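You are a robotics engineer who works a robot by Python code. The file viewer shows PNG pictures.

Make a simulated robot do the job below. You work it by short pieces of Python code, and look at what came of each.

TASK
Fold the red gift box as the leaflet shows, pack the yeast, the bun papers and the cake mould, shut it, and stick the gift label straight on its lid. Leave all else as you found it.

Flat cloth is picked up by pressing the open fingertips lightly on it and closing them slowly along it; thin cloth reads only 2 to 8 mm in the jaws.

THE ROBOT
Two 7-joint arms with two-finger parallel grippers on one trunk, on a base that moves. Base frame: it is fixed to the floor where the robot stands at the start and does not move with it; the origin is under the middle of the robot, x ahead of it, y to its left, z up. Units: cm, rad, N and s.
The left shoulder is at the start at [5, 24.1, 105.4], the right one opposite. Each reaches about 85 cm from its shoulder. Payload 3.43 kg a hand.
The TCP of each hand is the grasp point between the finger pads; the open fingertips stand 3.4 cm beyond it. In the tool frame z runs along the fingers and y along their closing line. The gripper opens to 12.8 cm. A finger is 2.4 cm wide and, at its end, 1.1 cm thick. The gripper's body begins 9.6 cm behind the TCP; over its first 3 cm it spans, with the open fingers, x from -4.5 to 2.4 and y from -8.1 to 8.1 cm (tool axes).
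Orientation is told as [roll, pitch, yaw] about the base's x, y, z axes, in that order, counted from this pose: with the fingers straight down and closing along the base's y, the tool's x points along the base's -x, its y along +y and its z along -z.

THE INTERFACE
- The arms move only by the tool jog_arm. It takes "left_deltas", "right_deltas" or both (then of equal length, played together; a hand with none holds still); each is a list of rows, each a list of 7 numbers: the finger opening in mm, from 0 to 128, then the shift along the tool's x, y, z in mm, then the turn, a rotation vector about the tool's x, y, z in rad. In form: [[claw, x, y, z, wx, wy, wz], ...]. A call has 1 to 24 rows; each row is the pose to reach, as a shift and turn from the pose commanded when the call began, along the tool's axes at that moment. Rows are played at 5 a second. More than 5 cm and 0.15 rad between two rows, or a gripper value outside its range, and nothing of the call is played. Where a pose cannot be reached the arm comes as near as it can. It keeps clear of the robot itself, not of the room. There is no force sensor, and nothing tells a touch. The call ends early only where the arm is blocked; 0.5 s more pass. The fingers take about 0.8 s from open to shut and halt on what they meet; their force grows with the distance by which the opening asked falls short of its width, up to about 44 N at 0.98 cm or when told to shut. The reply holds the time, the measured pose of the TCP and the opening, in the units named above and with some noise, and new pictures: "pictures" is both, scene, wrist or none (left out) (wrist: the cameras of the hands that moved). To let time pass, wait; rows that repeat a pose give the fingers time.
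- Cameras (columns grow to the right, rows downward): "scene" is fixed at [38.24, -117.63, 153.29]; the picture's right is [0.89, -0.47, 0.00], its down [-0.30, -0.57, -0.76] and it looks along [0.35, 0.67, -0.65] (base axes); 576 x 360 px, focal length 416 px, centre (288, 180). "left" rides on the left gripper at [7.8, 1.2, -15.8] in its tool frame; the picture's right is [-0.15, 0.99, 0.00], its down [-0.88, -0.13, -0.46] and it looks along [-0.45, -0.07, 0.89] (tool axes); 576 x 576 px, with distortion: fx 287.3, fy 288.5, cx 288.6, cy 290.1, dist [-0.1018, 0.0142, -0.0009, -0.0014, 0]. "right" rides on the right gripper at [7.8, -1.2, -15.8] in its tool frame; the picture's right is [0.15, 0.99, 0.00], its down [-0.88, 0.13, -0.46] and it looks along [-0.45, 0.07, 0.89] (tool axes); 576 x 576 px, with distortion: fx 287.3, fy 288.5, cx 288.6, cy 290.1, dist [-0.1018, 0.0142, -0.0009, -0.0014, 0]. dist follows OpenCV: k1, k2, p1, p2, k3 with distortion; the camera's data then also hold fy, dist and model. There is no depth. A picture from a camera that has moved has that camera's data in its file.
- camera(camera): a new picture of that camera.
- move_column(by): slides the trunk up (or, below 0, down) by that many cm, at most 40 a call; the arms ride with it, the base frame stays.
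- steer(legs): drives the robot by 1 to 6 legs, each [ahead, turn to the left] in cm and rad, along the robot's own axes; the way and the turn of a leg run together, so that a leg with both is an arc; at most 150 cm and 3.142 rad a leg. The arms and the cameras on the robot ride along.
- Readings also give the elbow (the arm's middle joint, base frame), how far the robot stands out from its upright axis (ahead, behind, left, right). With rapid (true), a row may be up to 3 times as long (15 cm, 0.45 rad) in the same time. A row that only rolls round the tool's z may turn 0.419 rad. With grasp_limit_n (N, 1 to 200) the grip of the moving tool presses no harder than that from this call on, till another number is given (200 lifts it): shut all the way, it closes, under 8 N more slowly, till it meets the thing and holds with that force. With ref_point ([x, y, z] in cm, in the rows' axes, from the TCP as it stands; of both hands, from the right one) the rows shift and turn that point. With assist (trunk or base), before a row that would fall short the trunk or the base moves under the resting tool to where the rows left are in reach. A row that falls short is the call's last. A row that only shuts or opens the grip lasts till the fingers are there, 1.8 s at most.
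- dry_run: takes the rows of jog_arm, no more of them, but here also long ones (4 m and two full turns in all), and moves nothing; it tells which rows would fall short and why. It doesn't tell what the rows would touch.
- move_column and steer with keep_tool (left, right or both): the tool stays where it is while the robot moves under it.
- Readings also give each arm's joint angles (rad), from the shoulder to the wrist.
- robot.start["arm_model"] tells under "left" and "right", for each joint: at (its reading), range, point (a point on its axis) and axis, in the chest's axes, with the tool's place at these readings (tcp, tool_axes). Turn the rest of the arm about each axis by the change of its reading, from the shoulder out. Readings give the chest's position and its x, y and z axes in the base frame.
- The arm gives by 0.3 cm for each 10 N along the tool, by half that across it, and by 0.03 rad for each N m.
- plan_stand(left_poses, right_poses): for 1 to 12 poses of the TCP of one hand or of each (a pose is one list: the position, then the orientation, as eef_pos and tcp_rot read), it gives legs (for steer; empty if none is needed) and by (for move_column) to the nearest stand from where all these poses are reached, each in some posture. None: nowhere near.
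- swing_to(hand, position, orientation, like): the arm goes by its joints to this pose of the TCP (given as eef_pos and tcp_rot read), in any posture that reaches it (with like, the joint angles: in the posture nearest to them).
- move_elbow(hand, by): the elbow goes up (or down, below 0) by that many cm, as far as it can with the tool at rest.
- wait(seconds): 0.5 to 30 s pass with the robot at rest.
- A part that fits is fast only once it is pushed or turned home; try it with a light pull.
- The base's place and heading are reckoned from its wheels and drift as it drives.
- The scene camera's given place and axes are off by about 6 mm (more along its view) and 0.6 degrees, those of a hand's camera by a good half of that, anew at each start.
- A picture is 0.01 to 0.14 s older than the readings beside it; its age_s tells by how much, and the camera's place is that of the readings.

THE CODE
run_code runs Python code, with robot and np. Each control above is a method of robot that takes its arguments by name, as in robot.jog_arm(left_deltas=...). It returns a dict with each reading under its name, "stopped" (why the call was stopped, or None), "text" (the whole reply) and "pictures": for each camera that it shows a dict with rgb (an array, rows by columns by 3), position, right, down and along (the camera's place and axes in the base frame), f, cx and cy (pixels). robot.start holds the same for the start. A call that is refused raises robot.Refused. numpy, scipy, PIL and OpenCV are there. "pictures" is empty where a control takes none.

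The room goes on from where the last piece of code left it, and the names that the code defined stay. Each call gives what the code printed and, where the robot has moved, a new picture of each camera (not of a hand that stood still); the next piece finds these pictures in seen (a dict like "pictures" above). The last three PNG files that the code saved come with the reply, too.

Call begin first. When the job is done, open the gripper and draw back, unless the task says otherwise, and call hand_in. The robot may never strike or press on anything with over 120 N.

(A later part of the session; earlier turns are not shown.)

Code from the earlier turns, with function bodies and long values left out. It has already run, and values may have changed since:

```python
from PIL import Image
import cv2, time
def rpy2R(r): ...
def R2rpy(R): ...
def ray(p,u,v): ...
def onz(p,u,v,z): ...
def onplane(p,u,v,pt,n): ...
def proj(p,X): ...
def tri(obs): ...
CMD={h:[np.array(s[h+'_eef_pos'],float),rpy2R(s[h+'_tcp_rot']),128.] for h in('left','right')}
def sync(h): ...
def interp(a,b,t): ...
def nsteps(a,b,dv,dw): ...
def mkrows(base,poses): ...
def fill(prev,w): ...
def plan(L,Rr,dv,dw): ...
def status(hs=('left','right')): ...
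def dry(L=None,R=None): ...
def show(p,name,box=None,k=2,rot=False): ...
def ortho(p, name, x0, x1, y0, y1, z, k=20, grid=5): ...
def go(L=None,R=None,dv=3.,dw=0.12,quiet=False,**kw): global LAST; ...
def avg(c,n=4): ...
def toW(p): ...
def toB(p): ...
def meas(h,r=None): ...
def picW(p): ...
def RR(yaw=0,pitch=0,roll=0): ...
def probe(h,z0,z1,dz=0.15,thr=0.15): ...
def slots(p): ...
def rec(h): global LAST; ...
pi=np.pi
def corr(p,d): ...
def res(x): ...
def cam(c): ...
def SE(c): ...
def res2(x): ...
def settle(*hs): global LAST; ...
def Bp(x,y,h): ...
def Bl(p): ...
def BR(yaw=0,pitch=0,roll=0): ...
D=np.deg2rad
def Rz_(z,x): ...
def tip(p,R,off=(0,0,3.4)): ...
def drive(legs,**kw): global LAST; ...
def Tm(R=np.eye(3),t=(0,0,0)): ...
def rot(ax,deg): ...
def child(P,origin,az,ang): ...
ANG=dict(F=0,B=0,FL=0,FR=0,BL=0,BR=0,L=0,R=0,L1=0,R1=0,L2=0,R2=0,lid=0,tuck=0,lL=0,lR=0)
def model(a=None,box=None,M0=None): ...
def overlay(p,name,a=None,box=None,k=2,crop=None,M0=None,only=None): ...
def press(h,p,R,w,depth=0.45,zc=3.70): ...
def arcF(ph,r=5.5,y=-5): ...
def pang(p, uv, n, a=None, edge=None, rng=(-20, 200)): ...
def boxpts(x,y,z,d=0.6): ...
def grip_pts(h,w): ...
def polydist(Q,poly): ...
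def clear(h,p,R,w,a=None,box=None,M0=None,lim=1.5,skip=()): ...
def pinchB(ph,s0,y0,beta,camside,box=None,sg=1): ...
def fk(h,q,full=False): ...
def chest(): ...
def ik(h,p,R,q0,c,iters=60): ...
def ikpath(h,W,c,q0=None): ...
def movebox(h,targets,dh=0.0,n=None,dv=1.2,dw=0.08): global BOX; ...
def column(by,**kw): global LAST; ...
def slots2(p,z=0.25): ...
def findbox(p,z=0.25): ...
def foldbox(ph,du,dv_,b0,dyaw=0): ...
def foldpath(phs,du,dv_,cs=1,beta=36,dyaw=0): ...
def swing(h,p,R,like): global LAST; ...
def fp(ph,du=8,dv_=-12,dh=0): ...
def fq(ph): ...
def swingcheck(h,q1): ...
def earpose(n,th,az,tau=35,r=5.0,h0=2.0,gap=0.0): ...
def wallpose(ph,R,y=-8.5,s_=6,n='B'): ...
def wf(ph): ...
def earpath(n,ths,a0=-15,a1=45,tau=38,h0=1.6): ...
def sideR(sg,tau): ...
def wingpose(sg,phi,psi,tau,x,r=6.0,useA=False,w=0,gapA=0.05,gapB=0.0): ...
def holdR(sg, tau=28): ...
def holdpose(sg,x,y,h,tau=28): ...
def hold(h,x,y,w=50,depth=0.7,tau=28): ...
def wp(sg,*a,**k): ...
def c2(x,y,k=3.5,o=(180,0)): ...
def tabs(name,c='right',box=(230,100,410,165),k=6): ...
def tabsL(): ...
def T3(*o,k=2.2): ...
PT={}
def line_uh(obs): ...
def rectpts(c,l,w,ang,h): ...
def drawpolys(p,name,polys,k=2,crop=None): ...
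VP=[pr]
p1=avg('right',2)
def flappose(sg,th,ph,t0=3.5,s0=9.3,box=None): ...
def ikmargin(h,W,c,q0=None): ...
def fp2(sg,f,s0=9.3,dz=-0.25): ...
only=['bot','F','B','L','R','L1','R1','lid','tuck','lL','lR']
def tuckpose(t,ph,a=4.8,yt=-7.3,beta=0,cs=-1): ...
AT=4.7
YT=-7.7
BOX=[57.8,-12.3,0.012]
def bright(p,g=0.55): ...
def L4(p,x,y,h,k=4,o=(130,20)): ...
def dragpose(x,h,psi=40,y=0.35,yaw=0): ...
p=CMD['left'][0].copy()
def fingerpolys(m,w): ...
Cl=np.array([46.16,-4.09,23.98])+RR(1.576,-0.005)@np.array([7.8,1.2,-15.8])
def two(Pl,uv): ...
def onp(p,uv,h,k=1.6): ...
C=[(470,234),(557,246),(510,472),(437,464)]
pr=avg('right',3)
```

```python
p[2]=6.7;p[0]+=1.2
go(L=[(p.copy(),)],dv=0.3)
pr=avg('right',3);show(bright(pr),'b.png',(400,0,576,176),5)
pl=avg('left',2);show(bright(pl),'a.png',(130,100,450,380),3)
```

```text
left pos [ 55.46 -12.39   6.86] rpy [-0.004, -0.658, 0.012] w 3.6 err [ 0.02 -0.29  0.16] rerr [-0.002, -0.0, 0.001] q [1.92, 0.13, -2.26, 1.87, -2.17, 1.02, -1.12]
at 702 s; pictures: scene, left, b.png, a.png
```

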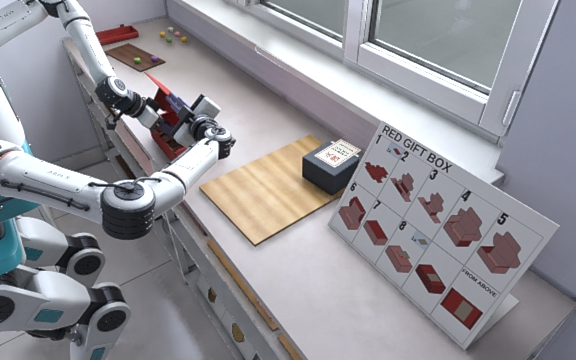

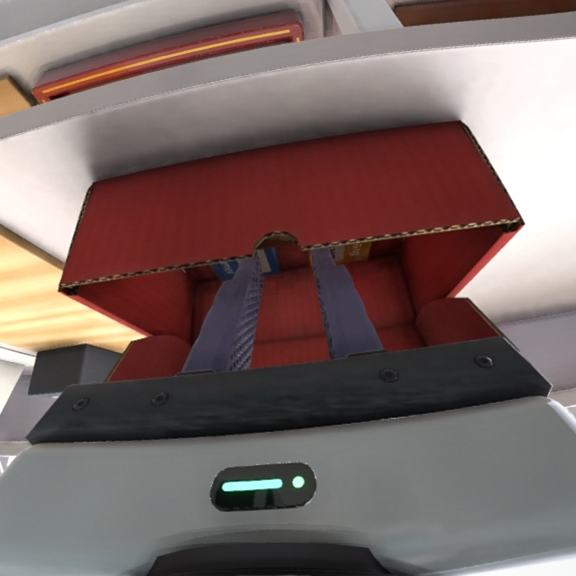

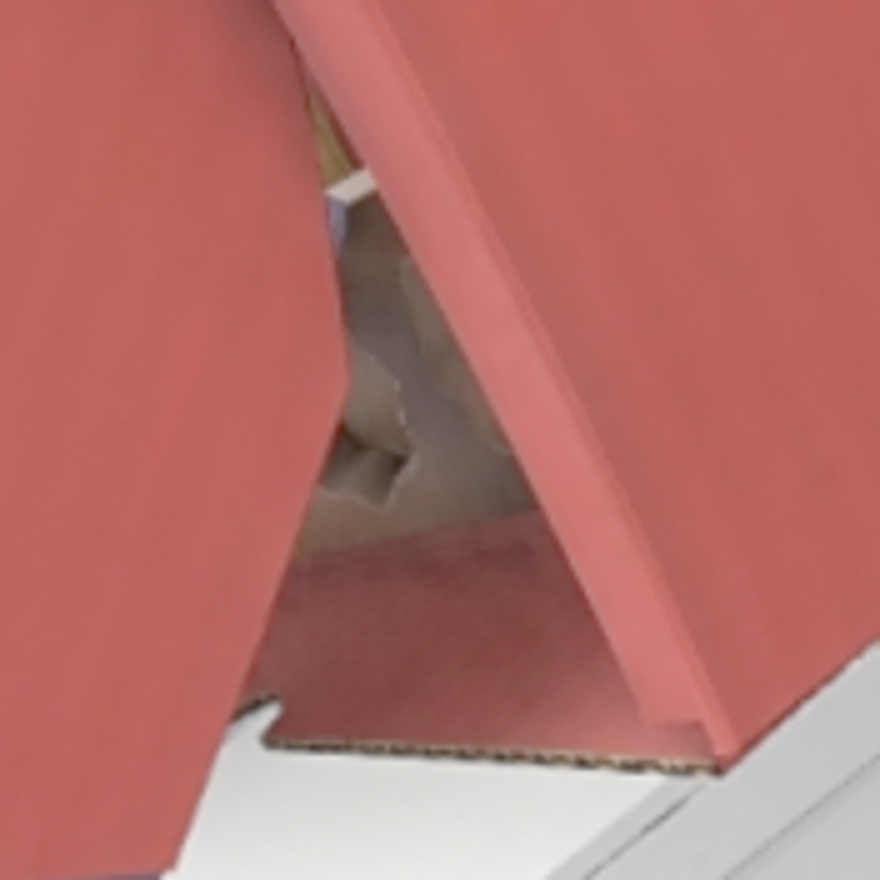

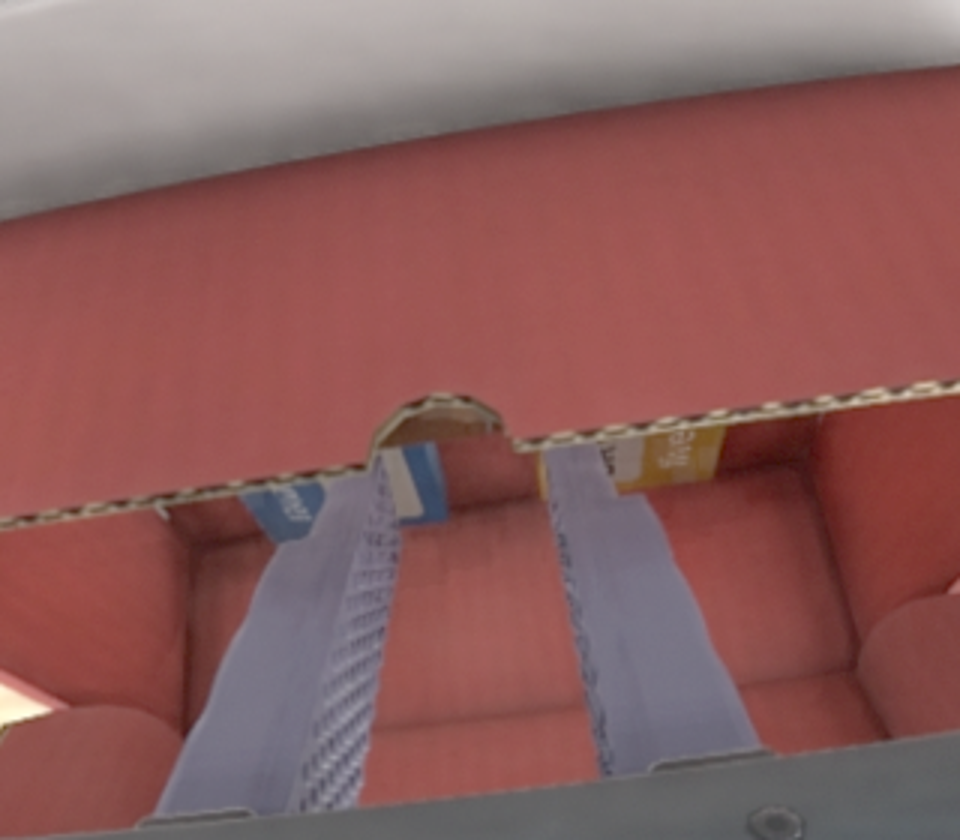

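```python
go(L=[(CMD['left'][0]+[-0.3,0,1.3],)],dv=0.6,quiet=True)
w=dragpose(-3.6,4.5,32,0.33)
print(clear('left',w[0],w[1],86,lim=2),clear('left',*dragpose(-3.6,2.8,32,0.33),86,lim=2),clear('left',*dragpose(-0.4,2.8,38,0.33),86,lim=2))
go(L=[w+(86,)],dv=0.8,quiet=True);settle('left')
go(L=[dragpose(-3.6,4.1,32,0.33)+(86,)],dv=0.8)
for hh in (3.7,3.45,3.25,3.05,2.85):
    w=dragpose(-3.6,hh,32,0.33);go(L=[w],quiet=True);e=meas('left')[0]-w[0];print(hh,e.round(2))
    if e[2]>0.4: break
pr=avg('right',3);show(bright(pr),'b.png',(400,0,576,176),5)
```

```text
{'f+:F': 1.4, 'f-:F': 1.4} {'f+:F': 0.5, 'f-:F': 0.5} {}
left pos [ 53.4  -12.16   7.45] rpy [-0.002, -0.562, 0.006] w 8.6 err [-0.01 -0.14 -0.17] rerr [-0.002, -0.004, -0.007] q [1.95, 0.16, -2.23, 1.9, -2.03, 1.0, -1.22]
3.7 [ 0.07 -0.06 -0.12]
3.45 [0.06 0.09 0.07]
3.25 [0.03 0.1  0.25]
3.05 [-0.02 -0.1   0.42]
at 707 s; pictures: scene, left, b.png
```

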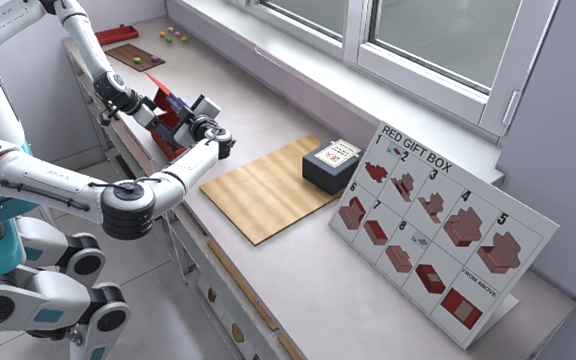

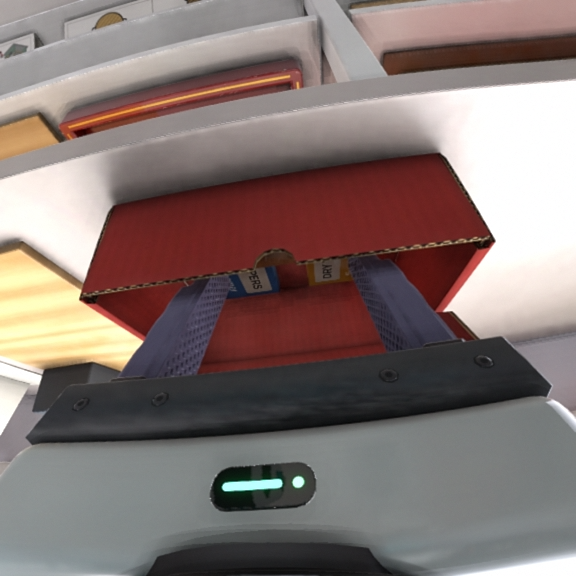

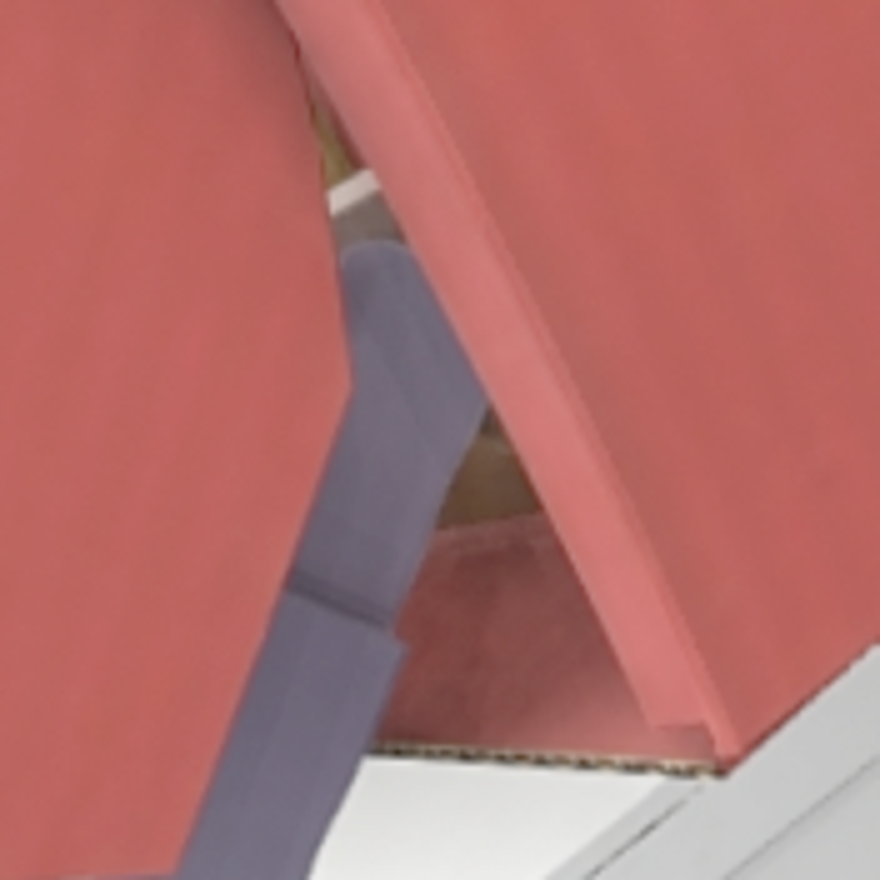

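```python
go(L=[dragpose(-2.4,3.12,32,0.33)],dv=0.25)
pr=avg('right',3);show(bright(pr),'b.png',(400,0,576,176),5)
```

```text
left pos [ 54.44 -12.06   7.02] rpy [-0.004, -0.564, 0.007] w 8.63 err [-0.17 -0.05  0.38] rerr [-0.003, -0.006, -0.007] q [1.94, 0.15, -2.25, 1.86, -2.03, 0.97, -1.23]
at 709 s; pictures: scene, left, b.png
```

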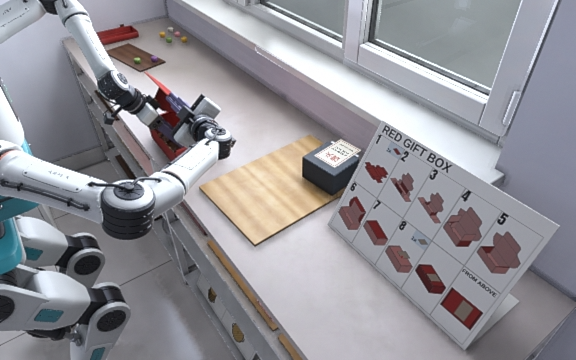

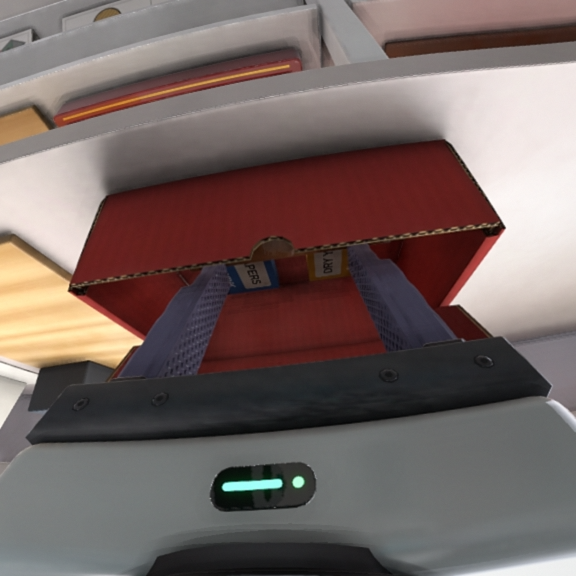

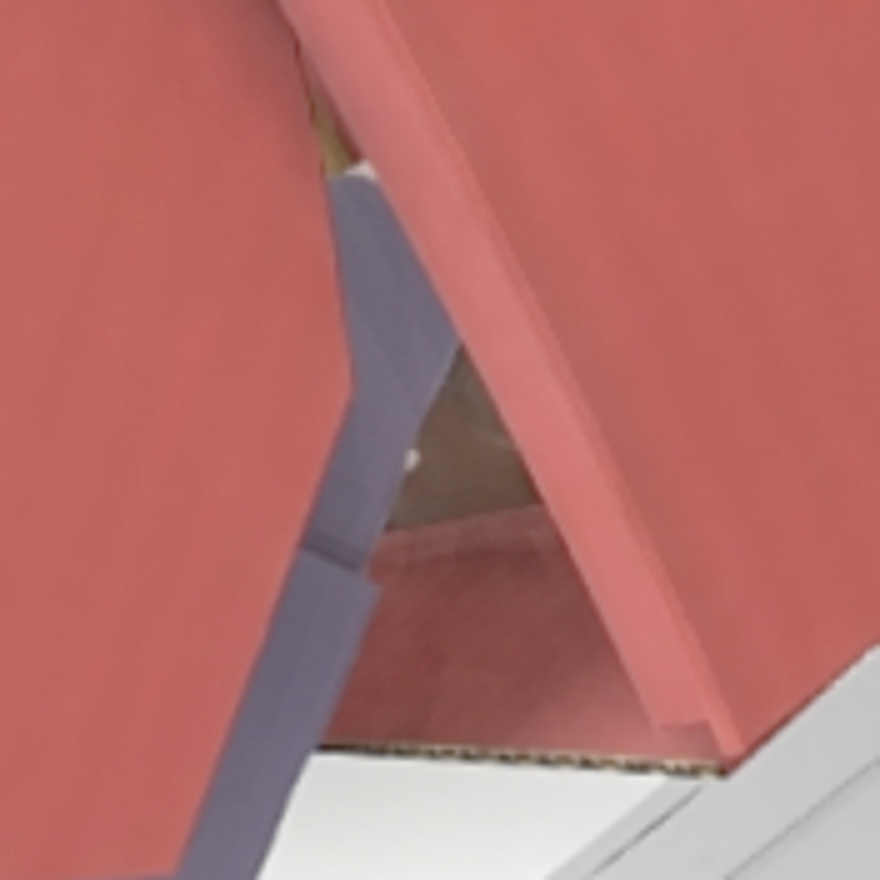

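```python
def strokes(n,x0,L=0.9,hd=2.95,psi=32):
    W_=[]
    for i in range(n):
        W_+=[dragpose(x0+L,3.95,psi,0.33),dragpose(x0,3.95,psi,0.33),dragpose(x0,3.4,psi,0.33),dragpose(x0+0.15,hd,psi,0.33),dragpose(x0+L/2,hd,psi,0.33),dragpose(x0+L,hd,psi,0.33)]
    W_+=[dragpose(x0+L,4.3,psi,0.33)]
    go(L=W_,dv=1.0)
go(L=[dragpose(-2.4,4.0,32,0.33)],quiet=True)
strokes(3,-3.3)
go(L=[dragpose(-2.4,6.5,32,0.33)],quiet=True)
pr=avg('right',3);show(bright(pr),'b.png',(400,0,576,176),5)
```

```text
left pos [ 54.69 -11.95   7.84] rpy [-0.002, -0.562, 0.007] w 8.63 err [0.07 0.06 0.02] rerr [-0.002, -0.004, -0.006] q [1.95, 0.16, -2.23, 1.86, -2.01, 0.99, -1.25]
at 714 s; pictures: scene, left, b.png
```

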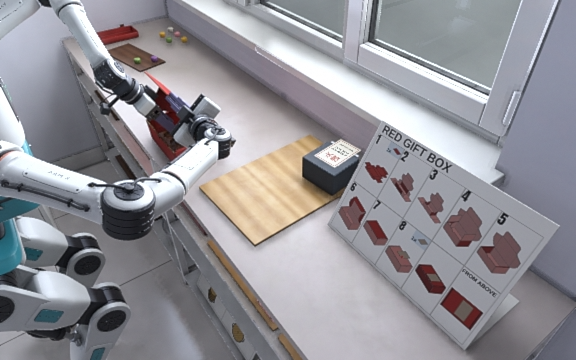

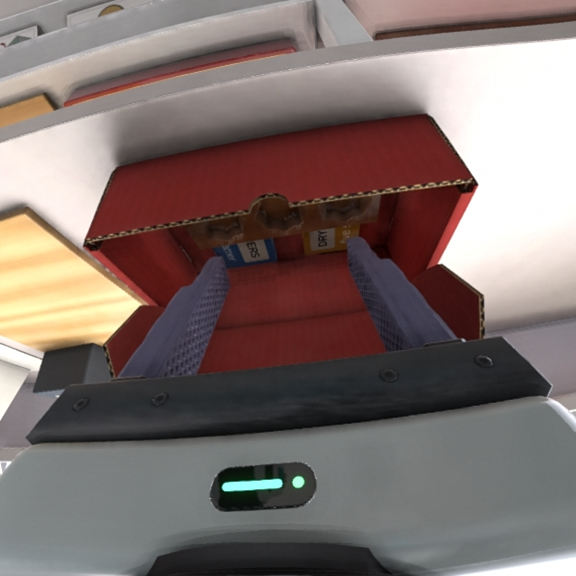

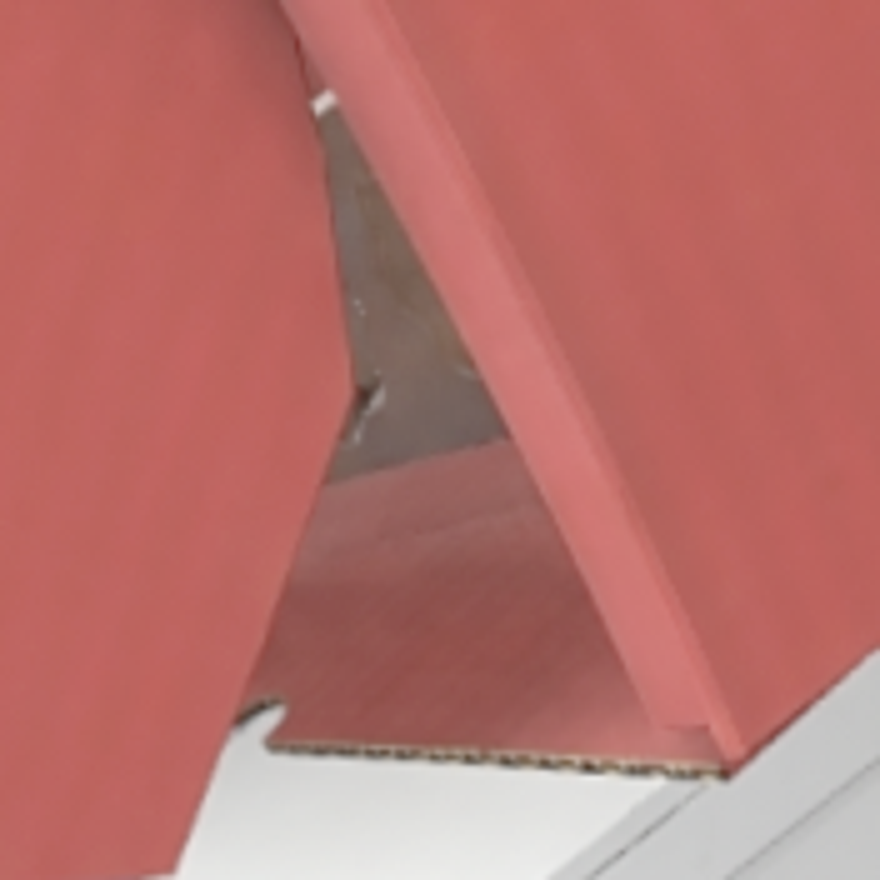

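```python
go(L=[dragpose(-1.3,4.3,35,0.33)],dv=1,quiet=True)
strokes(4,-2.0,psi=35)
go(L=[dragpose(-3.5,9,35,0.33),dragpose(-6,12,30,0.33)],dv=1.5)
pl=avg('left',3);overlay(bright(pl),'a.png',k=3,crop=(130,100,450,380),only=['F','bot'])
pr=avg('right',3);show(bright(pr),'b.png',(400,0,576,176),5)
```

```text
left pos [ 55.8  -12.11   7.68] rpy [0.002, -0.611, 0.011] w 8.63 err [ 0.07 -0.12 -0.09] rerr [0.002, -0.0, 0.0] q [1.9, 0.18, -2.2, 1.84, -2.09, 1.03, -1.25]
left pos [ 51.11 -11.95  15.53] rpy [-0.0, -0.529, 0.009] w 8.63 err [-0.03  0.1  -0.01] rerr [0.0, -0.005, -0.003] q [2.09, 0.26, -2.07, 2.0, -1.8, 1.12, -1.36]
at 723 s; pictures: scene, left, a.png, b.png
```

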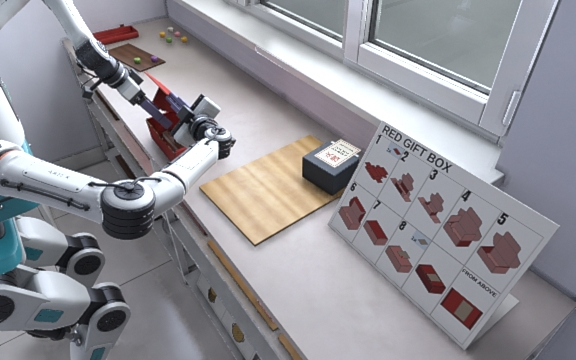

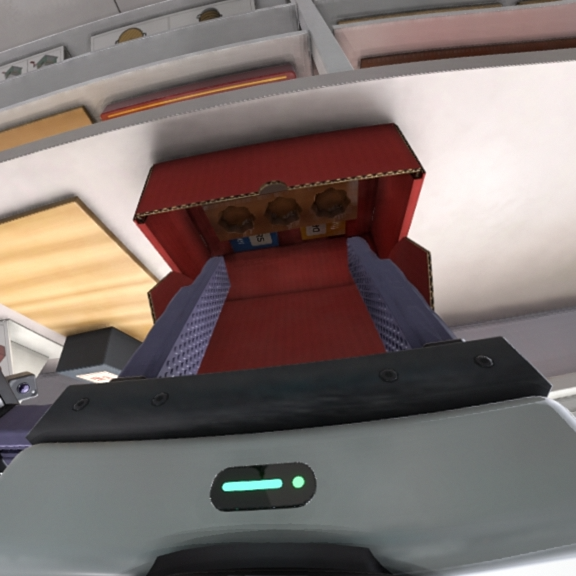

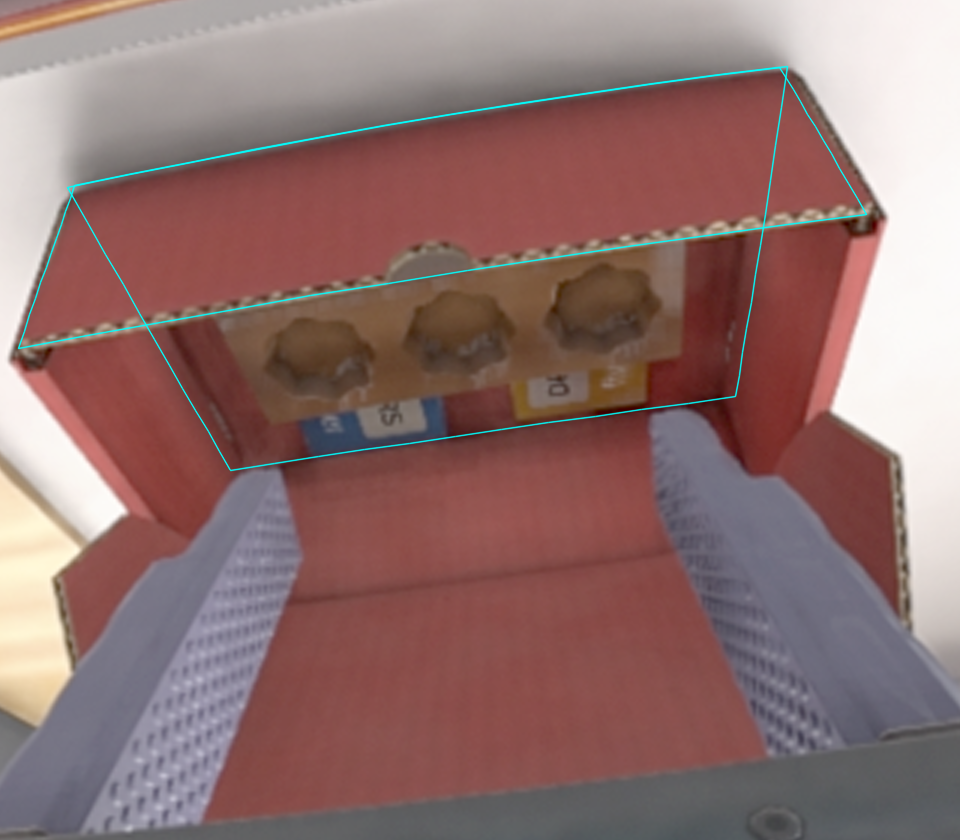

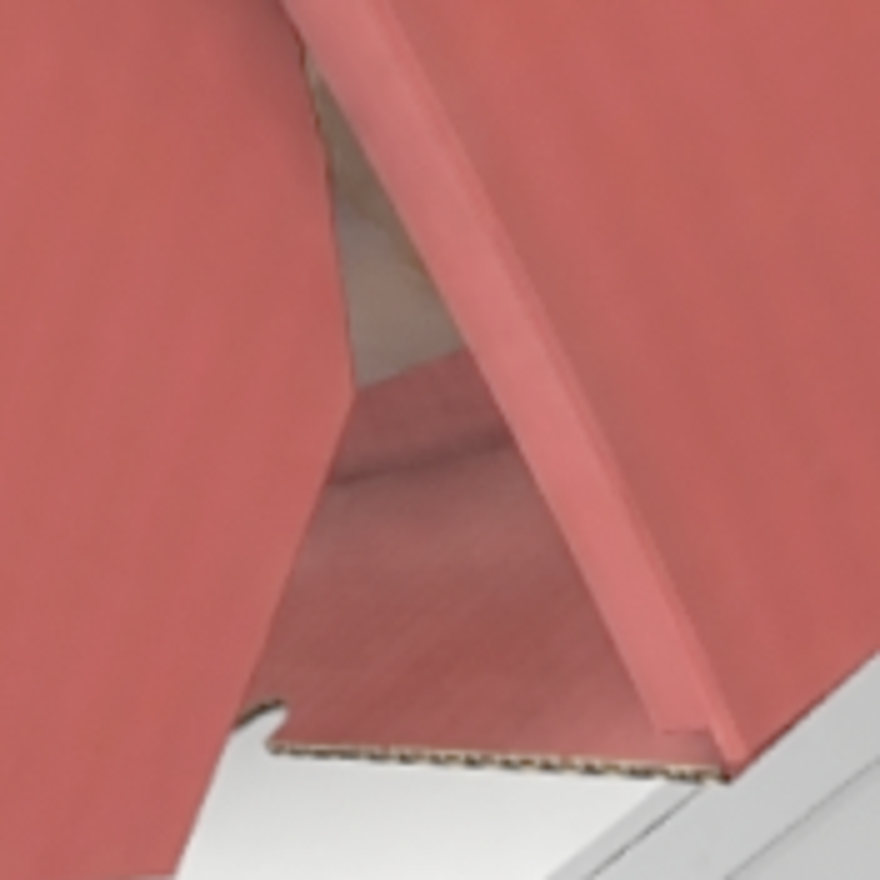

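```python
def stoppose(gap=0.0,out=0.0,tau=50,gam=10,w=56,y1=-3.5,d=1.2):
    ex=Bp(1,0,0)-Bp(0,0,0);ey=Bp(0,1,0)-Bp(0,0,0);ez=np.array([0,0,1.])
    g=D(gam);up=-np.sin(g)*ex+np.cos(g)*ez;n=np.cos(g)*ex+np.sin(g)*ez;t=D(tau)
    z=-np.sin(t)*ey-np.cos(t)*up;R=Rz_(z,-n)
    P=Bp(7.45,y1,7.9)-d*up+(1.2+gap)*n
    s=np.sign(R[2,1])
    return P-R[:,1]*s*(w/20+0.55)-z*(3.4+out),R,w
w=stoppose();print(Bl(w[0]).round(1),np.round(R2rpy(w[1]),2))
for f,t in((35,4),(46,58),(52,90),(70,105),(90,90)): print(f,clear('left',*w,dict(lid=f,tuck=t),lim=2.2))
pre=stoppose(2.5,9)
WL=[([44,-8,22],CMD['left'][1],56),([48,10,22],RR(0,0,-0.5)),(pre[0]+[-8,4,2],pre[1]),pre]
Wi=plan(WL+[w],None,6,.3)['left']
ikpath('left',Wi,chest())
for x in plan(WL+[w],None,2,.12)['left']:
    c=clear('left',x[0],x[1],x[2],lim=2)
    if c: print(Bl(x[0]).round(1),c)
r=dry(L=WL+[w])
```

```text
[8.9 1.3 6.6] [-0.87 -0.17  0.01]
35 {'f+:table': 1.2, 'f+:bot': 1.6, 'f+:B': 0.1, 'f+:BL': 0.8, 'f+:lid': 0.1, 'f+:lL': 0.3, 'f+:L': 0.6, 'f+:L1': 0.5, 'f+:L2': 0.6, 'f-:B': 0.1, 'f-:lid': 0.1, 'body:B': 1.2, 'body:BL': 1.2, 'body:lid': 0.1, 'body:lL': 0.2, 'body:L': 0.7, 'body:L1': 0.7, 'body:L2': 1.3, 'cam:lid': 1.8, 'cam:lL': 1.6}
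46 {'f+:table': 1.2, 'f+:bot': 1.6, 'f+:B': 0.1, 'f+:BL': 0.8, 'f+:lid': 0.1, 'f+:lL': 0.4, 'f+:L': 0.6, 'f+:L1': 0.5, 'f+:L2': 0.6, 'f-:B': 0.1, 'f-:lid': 0.1, 'body:B': 1.2, 'body:BL': 1.2, 'body:lid': 0.6, 'body:lL': 0.6, 'body:L': 0.7, 'body:L1': 0.7, 'body:L2': 1.3, 'cam:lid': 1.8, 'cam:lL': 1.6}
52 {'f+:table': 1.2, 'f+:bot': 1.6, 'f+:B': 0.1, 'f+:BL': 0.8, 'f+:lid': 0.1, 'f+:lL': 0.4, 'f+:L': 0.6, 'f+:L1': 0.5, 'f+:L2': 0.6, 'f-:B': 0.1, 'f-:lid': 0.1, 'body:B': 1.2, 'body:BL': 1.2, 'body:lid': 0.7, 'body:lL': 0.8, 'body:L': 0.7, 'body:L1': 0.7, 'body:L2': 1.3, 'cam:lid': 1.8, 'cam:lL': 1.6}
70 {'f+:table': 1.2, 'f+:bot': 1.6, 'f+:B': 0.1, 'f+:BL': 0.8, 'f+:lid': 0.1, 'f+:lL': 0.4, 'f+:L': 0.6, 'f+:L1': 0.5, 'f+:L2': 0.6, 'f-:B': 0.1, 'f-:lid': 0.1, 'body:B': 1.2, 'body:BL': 1.2, 'body:lid': 1.2, 'body:lL': 1.2, 'body:L': 0.7, 'body:L1': 0.7, 'body:L2': 1.3}
90 {'f+:table': 1.2, 'f+:bot': 1.6, 'f+:B': 0.1, 'f+:BL': 0.8, 'f+:lid': 0.2, 'f+:lL': 0.5, 'f+:L': 0.6, 'f+:L1': 0.5, 'f+:L2': 0.6, 'f-:B': 0.1, 'f-:lid': 0.2, 'body:B': 1.2, 'body:BL': 1.2, 'body:lid': 1.5, 'body:lL': 1.5, 'body:L': 0.7, 'body:L1': 0.7, 'body:L2': 1.3}
   err 0.0 [ 1.97  0.43 -1.82  2.15 -1.83  1.39 -1.38] elbow [36. 19. 46.] wrist [ 36. -10.  39.]
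   err 0.0 [ 2.07  0.51 -1.76  2.28 -1.72  1.44 -1.35] elbow [34. 21. 48.] wrist [32. -8. 42.]
   err 0.0 [ 1.93  0.81 -1.64  2.27 -1.64  1.39 -1.65] elbow [30. 29. 43.] wrist [36. -1. 44.]
   err 0.0 [ 1.79  1.02 -1.51  2.16 -1.48  1.37 -1.97] elbow [26. 33. 39.] wrist [40.  7. 44.]
   err 0.0 [ 1.66  1.14 -1.39  1.99 -1.29  1.42 -2.27] elbow [23. 35. 37.] wrist [44. 14. 44.]
   err 0.0 [ 1.53  1.18 -1.28  1.76 -1.13  1.53 -2.52] elbow [23. 36. 35.] wrist [48. 21. 43.]
   err 0.0 [ 1.32  1.07 -1.13  1.66 -1.17  1.42 -2.59] elbow [25. 34. 32.] wrist [51. 20. 39.]
   err 0.0 [ 1.12  0.93 -0.94  1.54 -1.25  1.36 -2.68] elbow [27. 32. 28.] wrist [54. 19. 34.]
   err 0.0 [ 0.98  0.74 -0.77  1.37 -1.33  1.33 -2.82] elbow [29. 28. 23.] wrist [57. 18. 30.]
   err 0.0 [ 1.06  0.6  -0.8   1.15 -1.37  1.35 -2.89] elbow [33. 24. 24.] wrist [61. 16. 29.]
   err 0.4 [ 1.15  0.43 -0.83  0.85 -1.4   1.36 -3.  ] elbow [36. 19. 25.] wrist [65. 14. 28.]
   err 0.0 [ 1.1   0.4  -0.87  0.9  -1.41  1.27 -2.99] elbow [35. 18. 23.] wrist [65. 11. 25.]
   err 0.0 [ 1.05  0.34 -0.9   0.9  -1.44  1.19 -2.98] elbow [35. 17. 22.] wrist [64.  7. 21.]
[-2.9 16.8 17.9] {'f-:lid': 1.9, 'f-:lL': 1.3}
[-1.6 15.6 17.1] {'f-:lid': 0.7, 'f-:tuck': 1.8, 'f-:lL': 0.0}
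[-0.2 14.5 16.3] {'f-:lid': 0.0, 'f-:tuck': 1.3, 'f-:lL': 0.0}
[ 1.1 13.4 15.5] {'f-:lid': 0.0, 'f-:tuck': 1.0, 'f-:lL': 0.0}
[ 2.4 12.2 14.7] {'f+:lid': 1.3, 'f+:lL': 1.0, 'f+:L': 1.7, 'f+:L1': 1.6, 'f-:lid': 0.0, 'f-:tuck': 1.5, 'f-:lL': 0.0}
[ 4.  11.4 14.3] {'f+:B': 1.9, 'f+:BL': 1.7, 'f+:lid': 0.4, 'f+:lL': 0.2, 'f+:L': 1.1, 'f+:L1': 0.9, 'f+:L2': 1.3, 'f-:lid': 0.0, 'f-:lL': 1.0}
[ 5.6 10.6 13.9] {'f+:B': 1.1, 'f+:BL': 1.3, 'f+:lid': 0.0, 'f+:lL': 0.0, 'f+:L': 0.9, 'f+:L1': 0.6, 'f+:L2': 0.8, 'f-:lid': 0.9}
[ 7.2  9.8 13.5] {'f+:B': 0.4, 'f+:BL': 1.3, 'f+:lid': 0.0, 'f+:lL': 0.1, 'f+:L': 1.1, 'f+:L1': 0.8, 'f+:L2': 0.8, 'f-:lid': 2.0}
[ 8.8  9.  13.1] {'f+:B': 1.1, 'f+:BL': 1.9, 'f+:lid': 1.1, 'f+:lL': 1.4, 'f+:L': 1.6, 'f+:L1': 1.7, 'f+:L2': 1.7}
[ 9.8  5.4 10.2] {'f+:B': 1.6, 'f+:BL': 1.9, 'f+:lid': 1.6, 'f+:lL': 1.8, 'f+:L': 1.7, 'f+:L1': 2.0}
[9.5 4.  9. ] {'f+:B': 1.1, 'f+:BL': 1.5, 'f+:lid': 1.1, 'f+:lL': 1.3, 'f+:L': 1.3, 'f+:L1': 1.5, 'f+:L2': 1.5, 'f-:B': 1.3, 'f-:lid': 1.3}
[9.2 2.6 7.8] {'f+:B': 0.6, 'f+:BL': 1.1, 'f+:lid': 0.6, 'f+:lL': 0.8, 'f+:L': 0.9, 'f+:L1': 1.0, 'f+:L2': 1.0, 'f-:B': 0.6, 'f-:lid': 0.6, 'body:lid': 1.5, 'body:lL': 1.6}
[8.9 1.3 6.6] {'f+:table': 1.2, 'f+:bot': 1.6, 'f+:B': 0.1, 'f+:BL': 0.8, 'f+:lid': 0.1, 'f+:lL': 0.3, 'f+:L': 0.6, 'f+:L1': 0.5, 'f+:L2': 0.6, 'f-:B': 0.1, 'f-:lid': 0.1, 'body:B': 1.2, 'body:BL': 1.2, 'body:lid': 0.1, 'body:lL': 0.2, 'body:L': 0.7, 'body:L1': 0.7, 'body:L2': 1.3, 'cam:lid': 1.8, 'cam:lL': 1.6}
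left hand would fall short: row 4 (row 4: joint 7 at its end (1 is at the shoulder); short by 0.4 cm and 0.0 rad; another posture of the arm reaches the last pose; with assist the robot looks for a place from which the rows are in reach)
at 723 s; pictures: scene
```

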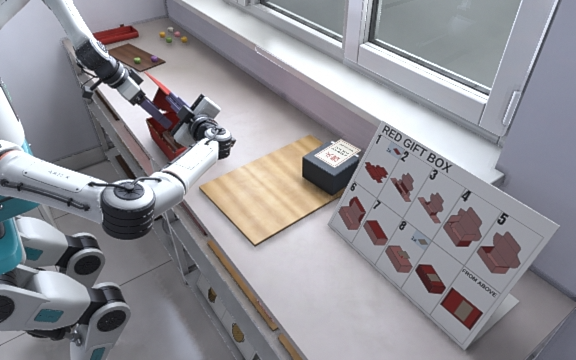

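```python
from scipy.spatial import cKDTree
def stoppose(gap=0.0,out=0.0,tau=42,gam=3,w=50,y1=-3.0,d=1.3):
    ex=Bp(1,0,0)-Bp(0,0,0);ey=Bp(0,1,0)-Bp(0,0,0);ez=np.array([0,0,1.])
    g=D(gam);up=-np.sin(g)*ex+np.cos(g)*ez;n=np.cos(g)*ex+np.sin(g)*ez;t=D(tau)
    z=-np.sin(t)*ey-np.cos(t)*up;R=Rz_(z,n)
    P=Bp(7.45,y1,7.9)-d*up+(1.2+gap)*n
    s=np.sign(R[2,1])
    return P-R[:,1]*s*(w/20+0.55)-z*(3.4+out),R,w
def straddle(t,ph,a=3.7,b=4.0,y=-1.0,off=0.25,dw=0.0,camy=1):
    T=model({'lid':ph,'tuck':t})[0];C=T['tuck'][:3,3];ey=Bp(0,1,0)-Bp(0,0,0)
    PN=C+a*T['tuck'][:3,0]-off*T['tuck'][:3,2]+y*ey;PF=C-b*T['lid'][:3,0]-off*T['lid'][:3,2]+y*ey
    c=PF-PN;w=np.linalg.norm(c);c/=w;PN=PN-c*dw
    z=np.cross(c,ey);z=z if z[2]<0 else -z
    return (PN+PF)/2-3.4*z,Rz_(z,camy*ey),(w+dw)*10
def cloud(h,p,R,w): return np.concatenate([P@R.T+p for P in grip_pts(h,w).values()])
def handdist(l,r): return round(float(cKDTree(cloud('left',*l)).query(cloud('right',*r))[0].min()),1)
S=[(60,56),(80,56),(104,56),(104,63),(104,70)]
for t,f in S:
    w=straddle(t,f);print(t,f,Bl(w[0]).round(1),w[1][:,2].round(2),round(w[2]),clear('right',*w,dict(lid=f,tuck=t),lim=2))
up=straddle(60,56);up=(up[0]+[0,0,4],up[1],up[2])
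for tau,gam,y1 in((42,3,-3),(48,3,-2.5),(45,0,-3)):
    l=stoppose(tau=tau,gam=gam,y1=y1)
    print(tau,gam,y1,Bl(l[0]).round(1),[handdist(l,x) for x in [up]+[straddle(*s) for s in S]],{k:v for k,v in clear('left',*l,dict(lid=46,tuck=58),lim=2).items() if k[0]!='f' or 'table' in k})
    print(ikmargin('left',[(CMD['left'][0],CMD['left'][1]),([48,10,24],RR(pi/2,0.3)),stoppose(2.5,9,tau,gam,y1=y1),l],chest()))
```

```text
60 56 [-4.1 -1.  17.4] [-0.09 -0.   -1.  ] 69 {'f+:lid': 0.1, 'f-:tuck': 0.1}
80 56 [-4.3 -1.  16.8] [ 0.07  0.   -1.  ] 62 {'f+:lid': 0.1, 'f-:tuck': 0.1}
104 56 [-4.4 -1.  16.3] [ 0.26  0.   -0.96] 51 {'f+:lid': 0.1, 'f-:tuck': 0.1}
104 63 [-5.3 -1.  14.8] [ 0.38  0.   -0.92] 51 {'f+:lid': 0.1, 'f-:tuck': 0.1}
104 70 [-6.1 -1.  13.2] [ 0.49  0.01 -0.87] 51 {'f+:lid': 0.1, 'f-:F': 0.7, 'f-:tuck': 0.1}
42 3 -3 [8.7 1.5 7.1] [5.1, 4.7, 5.6, 6.5, 7.8, 8.4] {'body:lid': 0.9, 'body:lL': 1.1}
(np.float64(0.0), 0.45, 5, 30)
48 3 -2.5 [8.7 2.1 6.7] [6.1, 5.7, 6.4, 7.1, 8.1, 8.5] {'f-:table': 1.7, 'body:lid': 0.2, 'body:lL': 0.3, 'body:L': 1.8, 'body:L1': 1.8}
(np.float64(0.0), 0.45, 5, 28)
45 0 -3 [8.7 1.6 6.8] [5.9, 5.5, 6.4, 7.2, 8.1, 8.7] {'f-:table': 1.9, 'body:lid': 0.7, 'body:lL': 0.9, 'body:L': 1.9, 'body:L1': 1.9}
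(np.float64(0.0), 0.45, 3, 29)
at 723 s; pictures: none, as the robot has not moved
```

```python
SK=dict(tau=38,gam=2,y1=-2.8)
pre=stoppose(2.5,7,**SK);fin=stoppose(0.5,0,**SK)
WL=[([45,-11,21],CMD['left'][1],50),([47,9,22],RR(pi/2,0.3)),([60,14,19],RR(2.3,0.3)),(pre[0]+[0,8,2],pre[1]),pre]
for i,x in enumerate(plan(WL+[fin],None,2,.12)['left']):
    c=clear('left',x[0],x[1],x[2],dict(lid=35 if i<12 else 52),lim=2)
    if c: print(i,Bl(x[0]).round(1),c)
r=dry(L=WL+[fin])
assert 'every row' in r['text']
go(L=WL[:2]);
go(R=[tuckpose(5,f,AT,YT) for f in np.linspace(35,52,6)[1:]],dv=1.5)
ANG.update(lid=52,tuck=5)
go(L=WL[2:]);settle('left')
pl=avg('left',2);overlay(pl,'a.png',k=2.6,crop=(130,80,500,380),only=only)
```

```text
12 [-11.6  12.1  21.5] {'f-:tuck': 0.0}
13 [-11.4  13.4  21.6] {'f-:tuck': 0.6}
14 [-11.3  14.8  21.7] {'f-:tuck': 1.9}
43 [10.1  3.9 10.3] {'f+:B': 2.0, 'f+:lid': 1.9, 'f-:B': 1.6, 'f-:lid': 1.6}
44 [9.6 2.8 8.9] {'f+:B': 1.1, 'f+:lid': 1.1, 'f-:B': 1.1, 'f-:lid': 1.1}
45 [9.2 1.7 7.5] {'f+:B': 0.6, 'f+:lid': 0.6, 'f-:B': 0.6, 'f-:lid': 0.6}
left hand would fall short: row 4, 5, 6 (row 4: joint 7 at its end (1 is at the shoulder); short by 6.3 cm and 2.147 rad; another posture of the arm reaches the last pose; with assist the robot looks for a place from which the rows are in reach)
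Traceback (most recent call last):
  File "code149", line 8, in <module>
    assert 'every row' in r['text']
           ^^^^^^^^^^^^^^^^^^^^^^^^
AssertionError
at 723 s; pictures: scene
```

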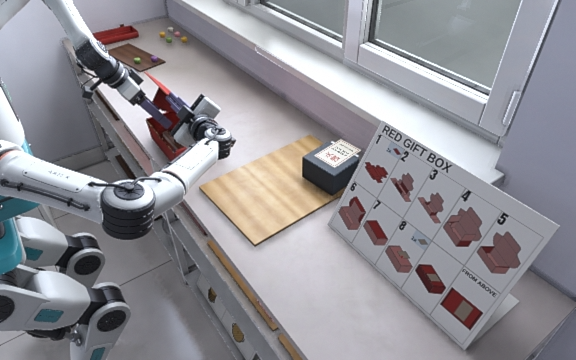

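```python
go(L=WL[:2]);
go(R=[tuckpose(5,f,AT,YT) for f in np.linspace(35,52,6)[1:]],dv=1.5)
ANG.update(lid=52,tuck=5)
for i,x in enumerate(plan(WL[2:],None,2,.12)['left']):
    c=clear('left',x[0],x[1],x[2],lim=2)
    if c: print(i,Bl(x[0]).round(1),c)
r=dry(L=WL[2:]+[fin])
assert 'every row' in r['text']
go(L=WL[2:]);settle('left')
pl=avg('left',2);overlay(pl,'a.png',k=2.6,crop=(130,80,500,380),only=only)
```

```text
left pos [46.84  8.82 22.14] rpy [0.003, 0.298, 1.568] w 5.06 err [-0.16 -0.18  0.14] rerr [0.002, 0.003, -0.004] q [2.19, 1.03, -2.06, 1.83, -1.03, 1.37, -0.9]
right pos [ 50.14 -23.4   19.13] rpy [-1.57, -0.581, -3.134] w 0.15 err [0.01 0.09 0.09] rerr [-0.001, 0.005, -0.004] q [1.05, 0.96, -1.38, 1.65, -0.14, 0.89, 0.31]
every row is in reach
left pos [68.59 -6.02 13.19] rpy [0.661, 0.033, -3.134] w 5.06 err [-0.1   0.14  0.15] rerr [0.002, 0.002, -0.004] q [1.62, 0.27, -1.95, 0.6, -0.58, 1.24, 0.11]
at 734 s; pictures: scene, right, left, a.png
```

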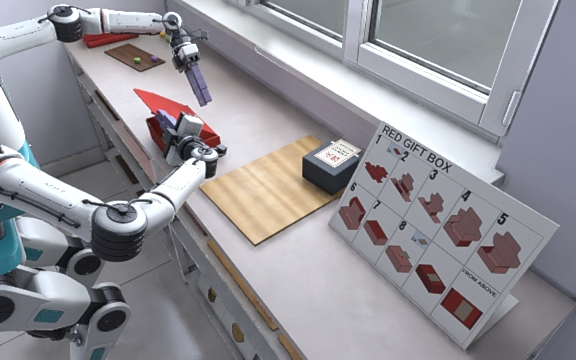

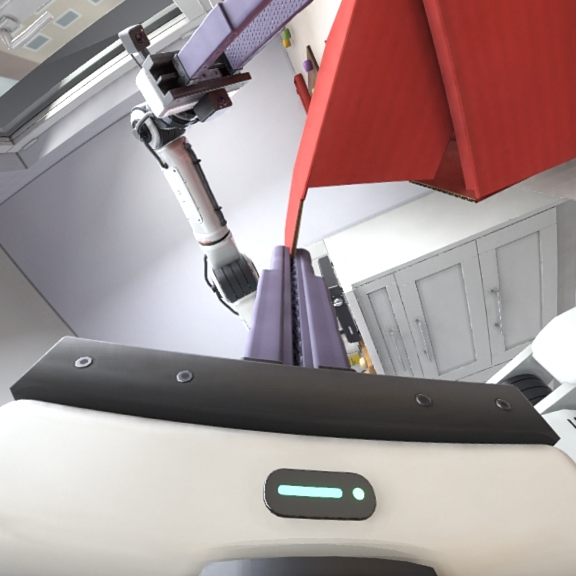

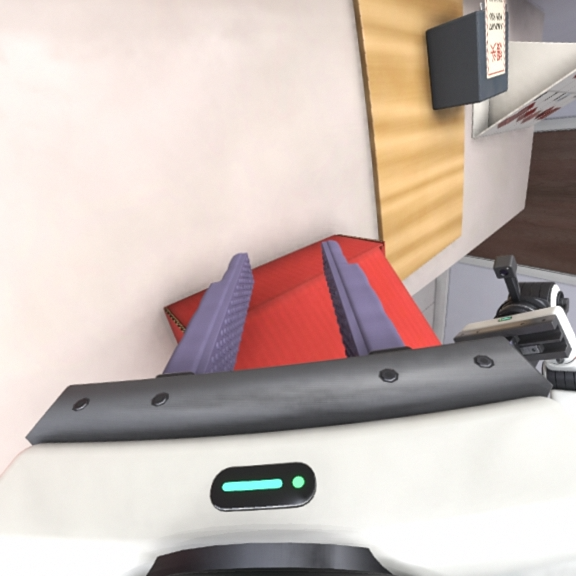

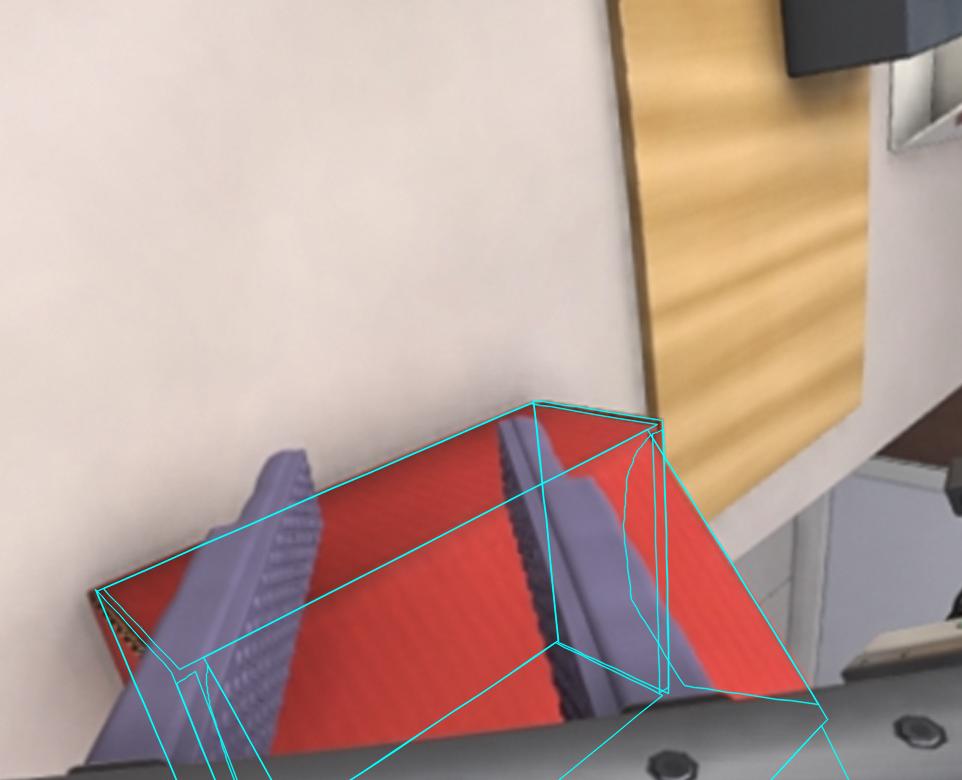

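```python
go(L=[stoppose(0.8,0,**SK)],dv=1.5,quiet=True);settle('left')
go(L=[stoppose(0.0,0,**SK)],dv=0.3)
ps0=avg('scene',3)
go(R=[tuckpose(t,52,AT,YT) for t in np.linspace(5,35,7)[1:]],dw=0.09)
status(['left'])
a=dict(tuck=35)
pl=avg('left',2);overlay(pl,'a.png',a,k=2.6,crop=(100,130,470,380),only=only)
pr=avg('right',2);overlay(pr,'b.png',a,k=2.2,crop=(200,0,576,330),only=only)
ps=avg('scene',3);Image.fromarray(np.concatenate([cv2.resize(x['rgb'][70:190,120:250],None,fx=4,fy=4,interpolation=cv2.INTER_CUBIC) for x in(ps0,ps)],1)).save('c.png')
```

```text
left pos [ 66.53 -10.57   7.29] rpy [0.663, 0.035, -3.128] w 5.06 err [ 0.09 -0.07 -0.15] rerr [0.0, -0.0, 0.002] q [1.53, 0.26, -1.96, 0.75, -0.62, 1.03, 0.16]
right pos [ 49.42 -23.38  16.75] rpy [-1.574, -0.063, -3.122] w 0.15 err [0.04 0.12 0.02] rerr [0.003, 0.011, 0.007] q [0.9, 0.92, -1.25, 1.6, -0.24, 0.94, -0.21]
left pos [ 66.72 -10.65   7.19] rpy [0.663, 0.035, -3.13] w 5.06 err [ 0.28 -0.15 -0.25] rerr [0.0, -0.0, -0.0] q [1.53, 0.26, -1.96, 0.75, -0.62, 1.03, 0.15]
at 738 s; pictures: scene, right, left, a.png, b.png, c.png
```

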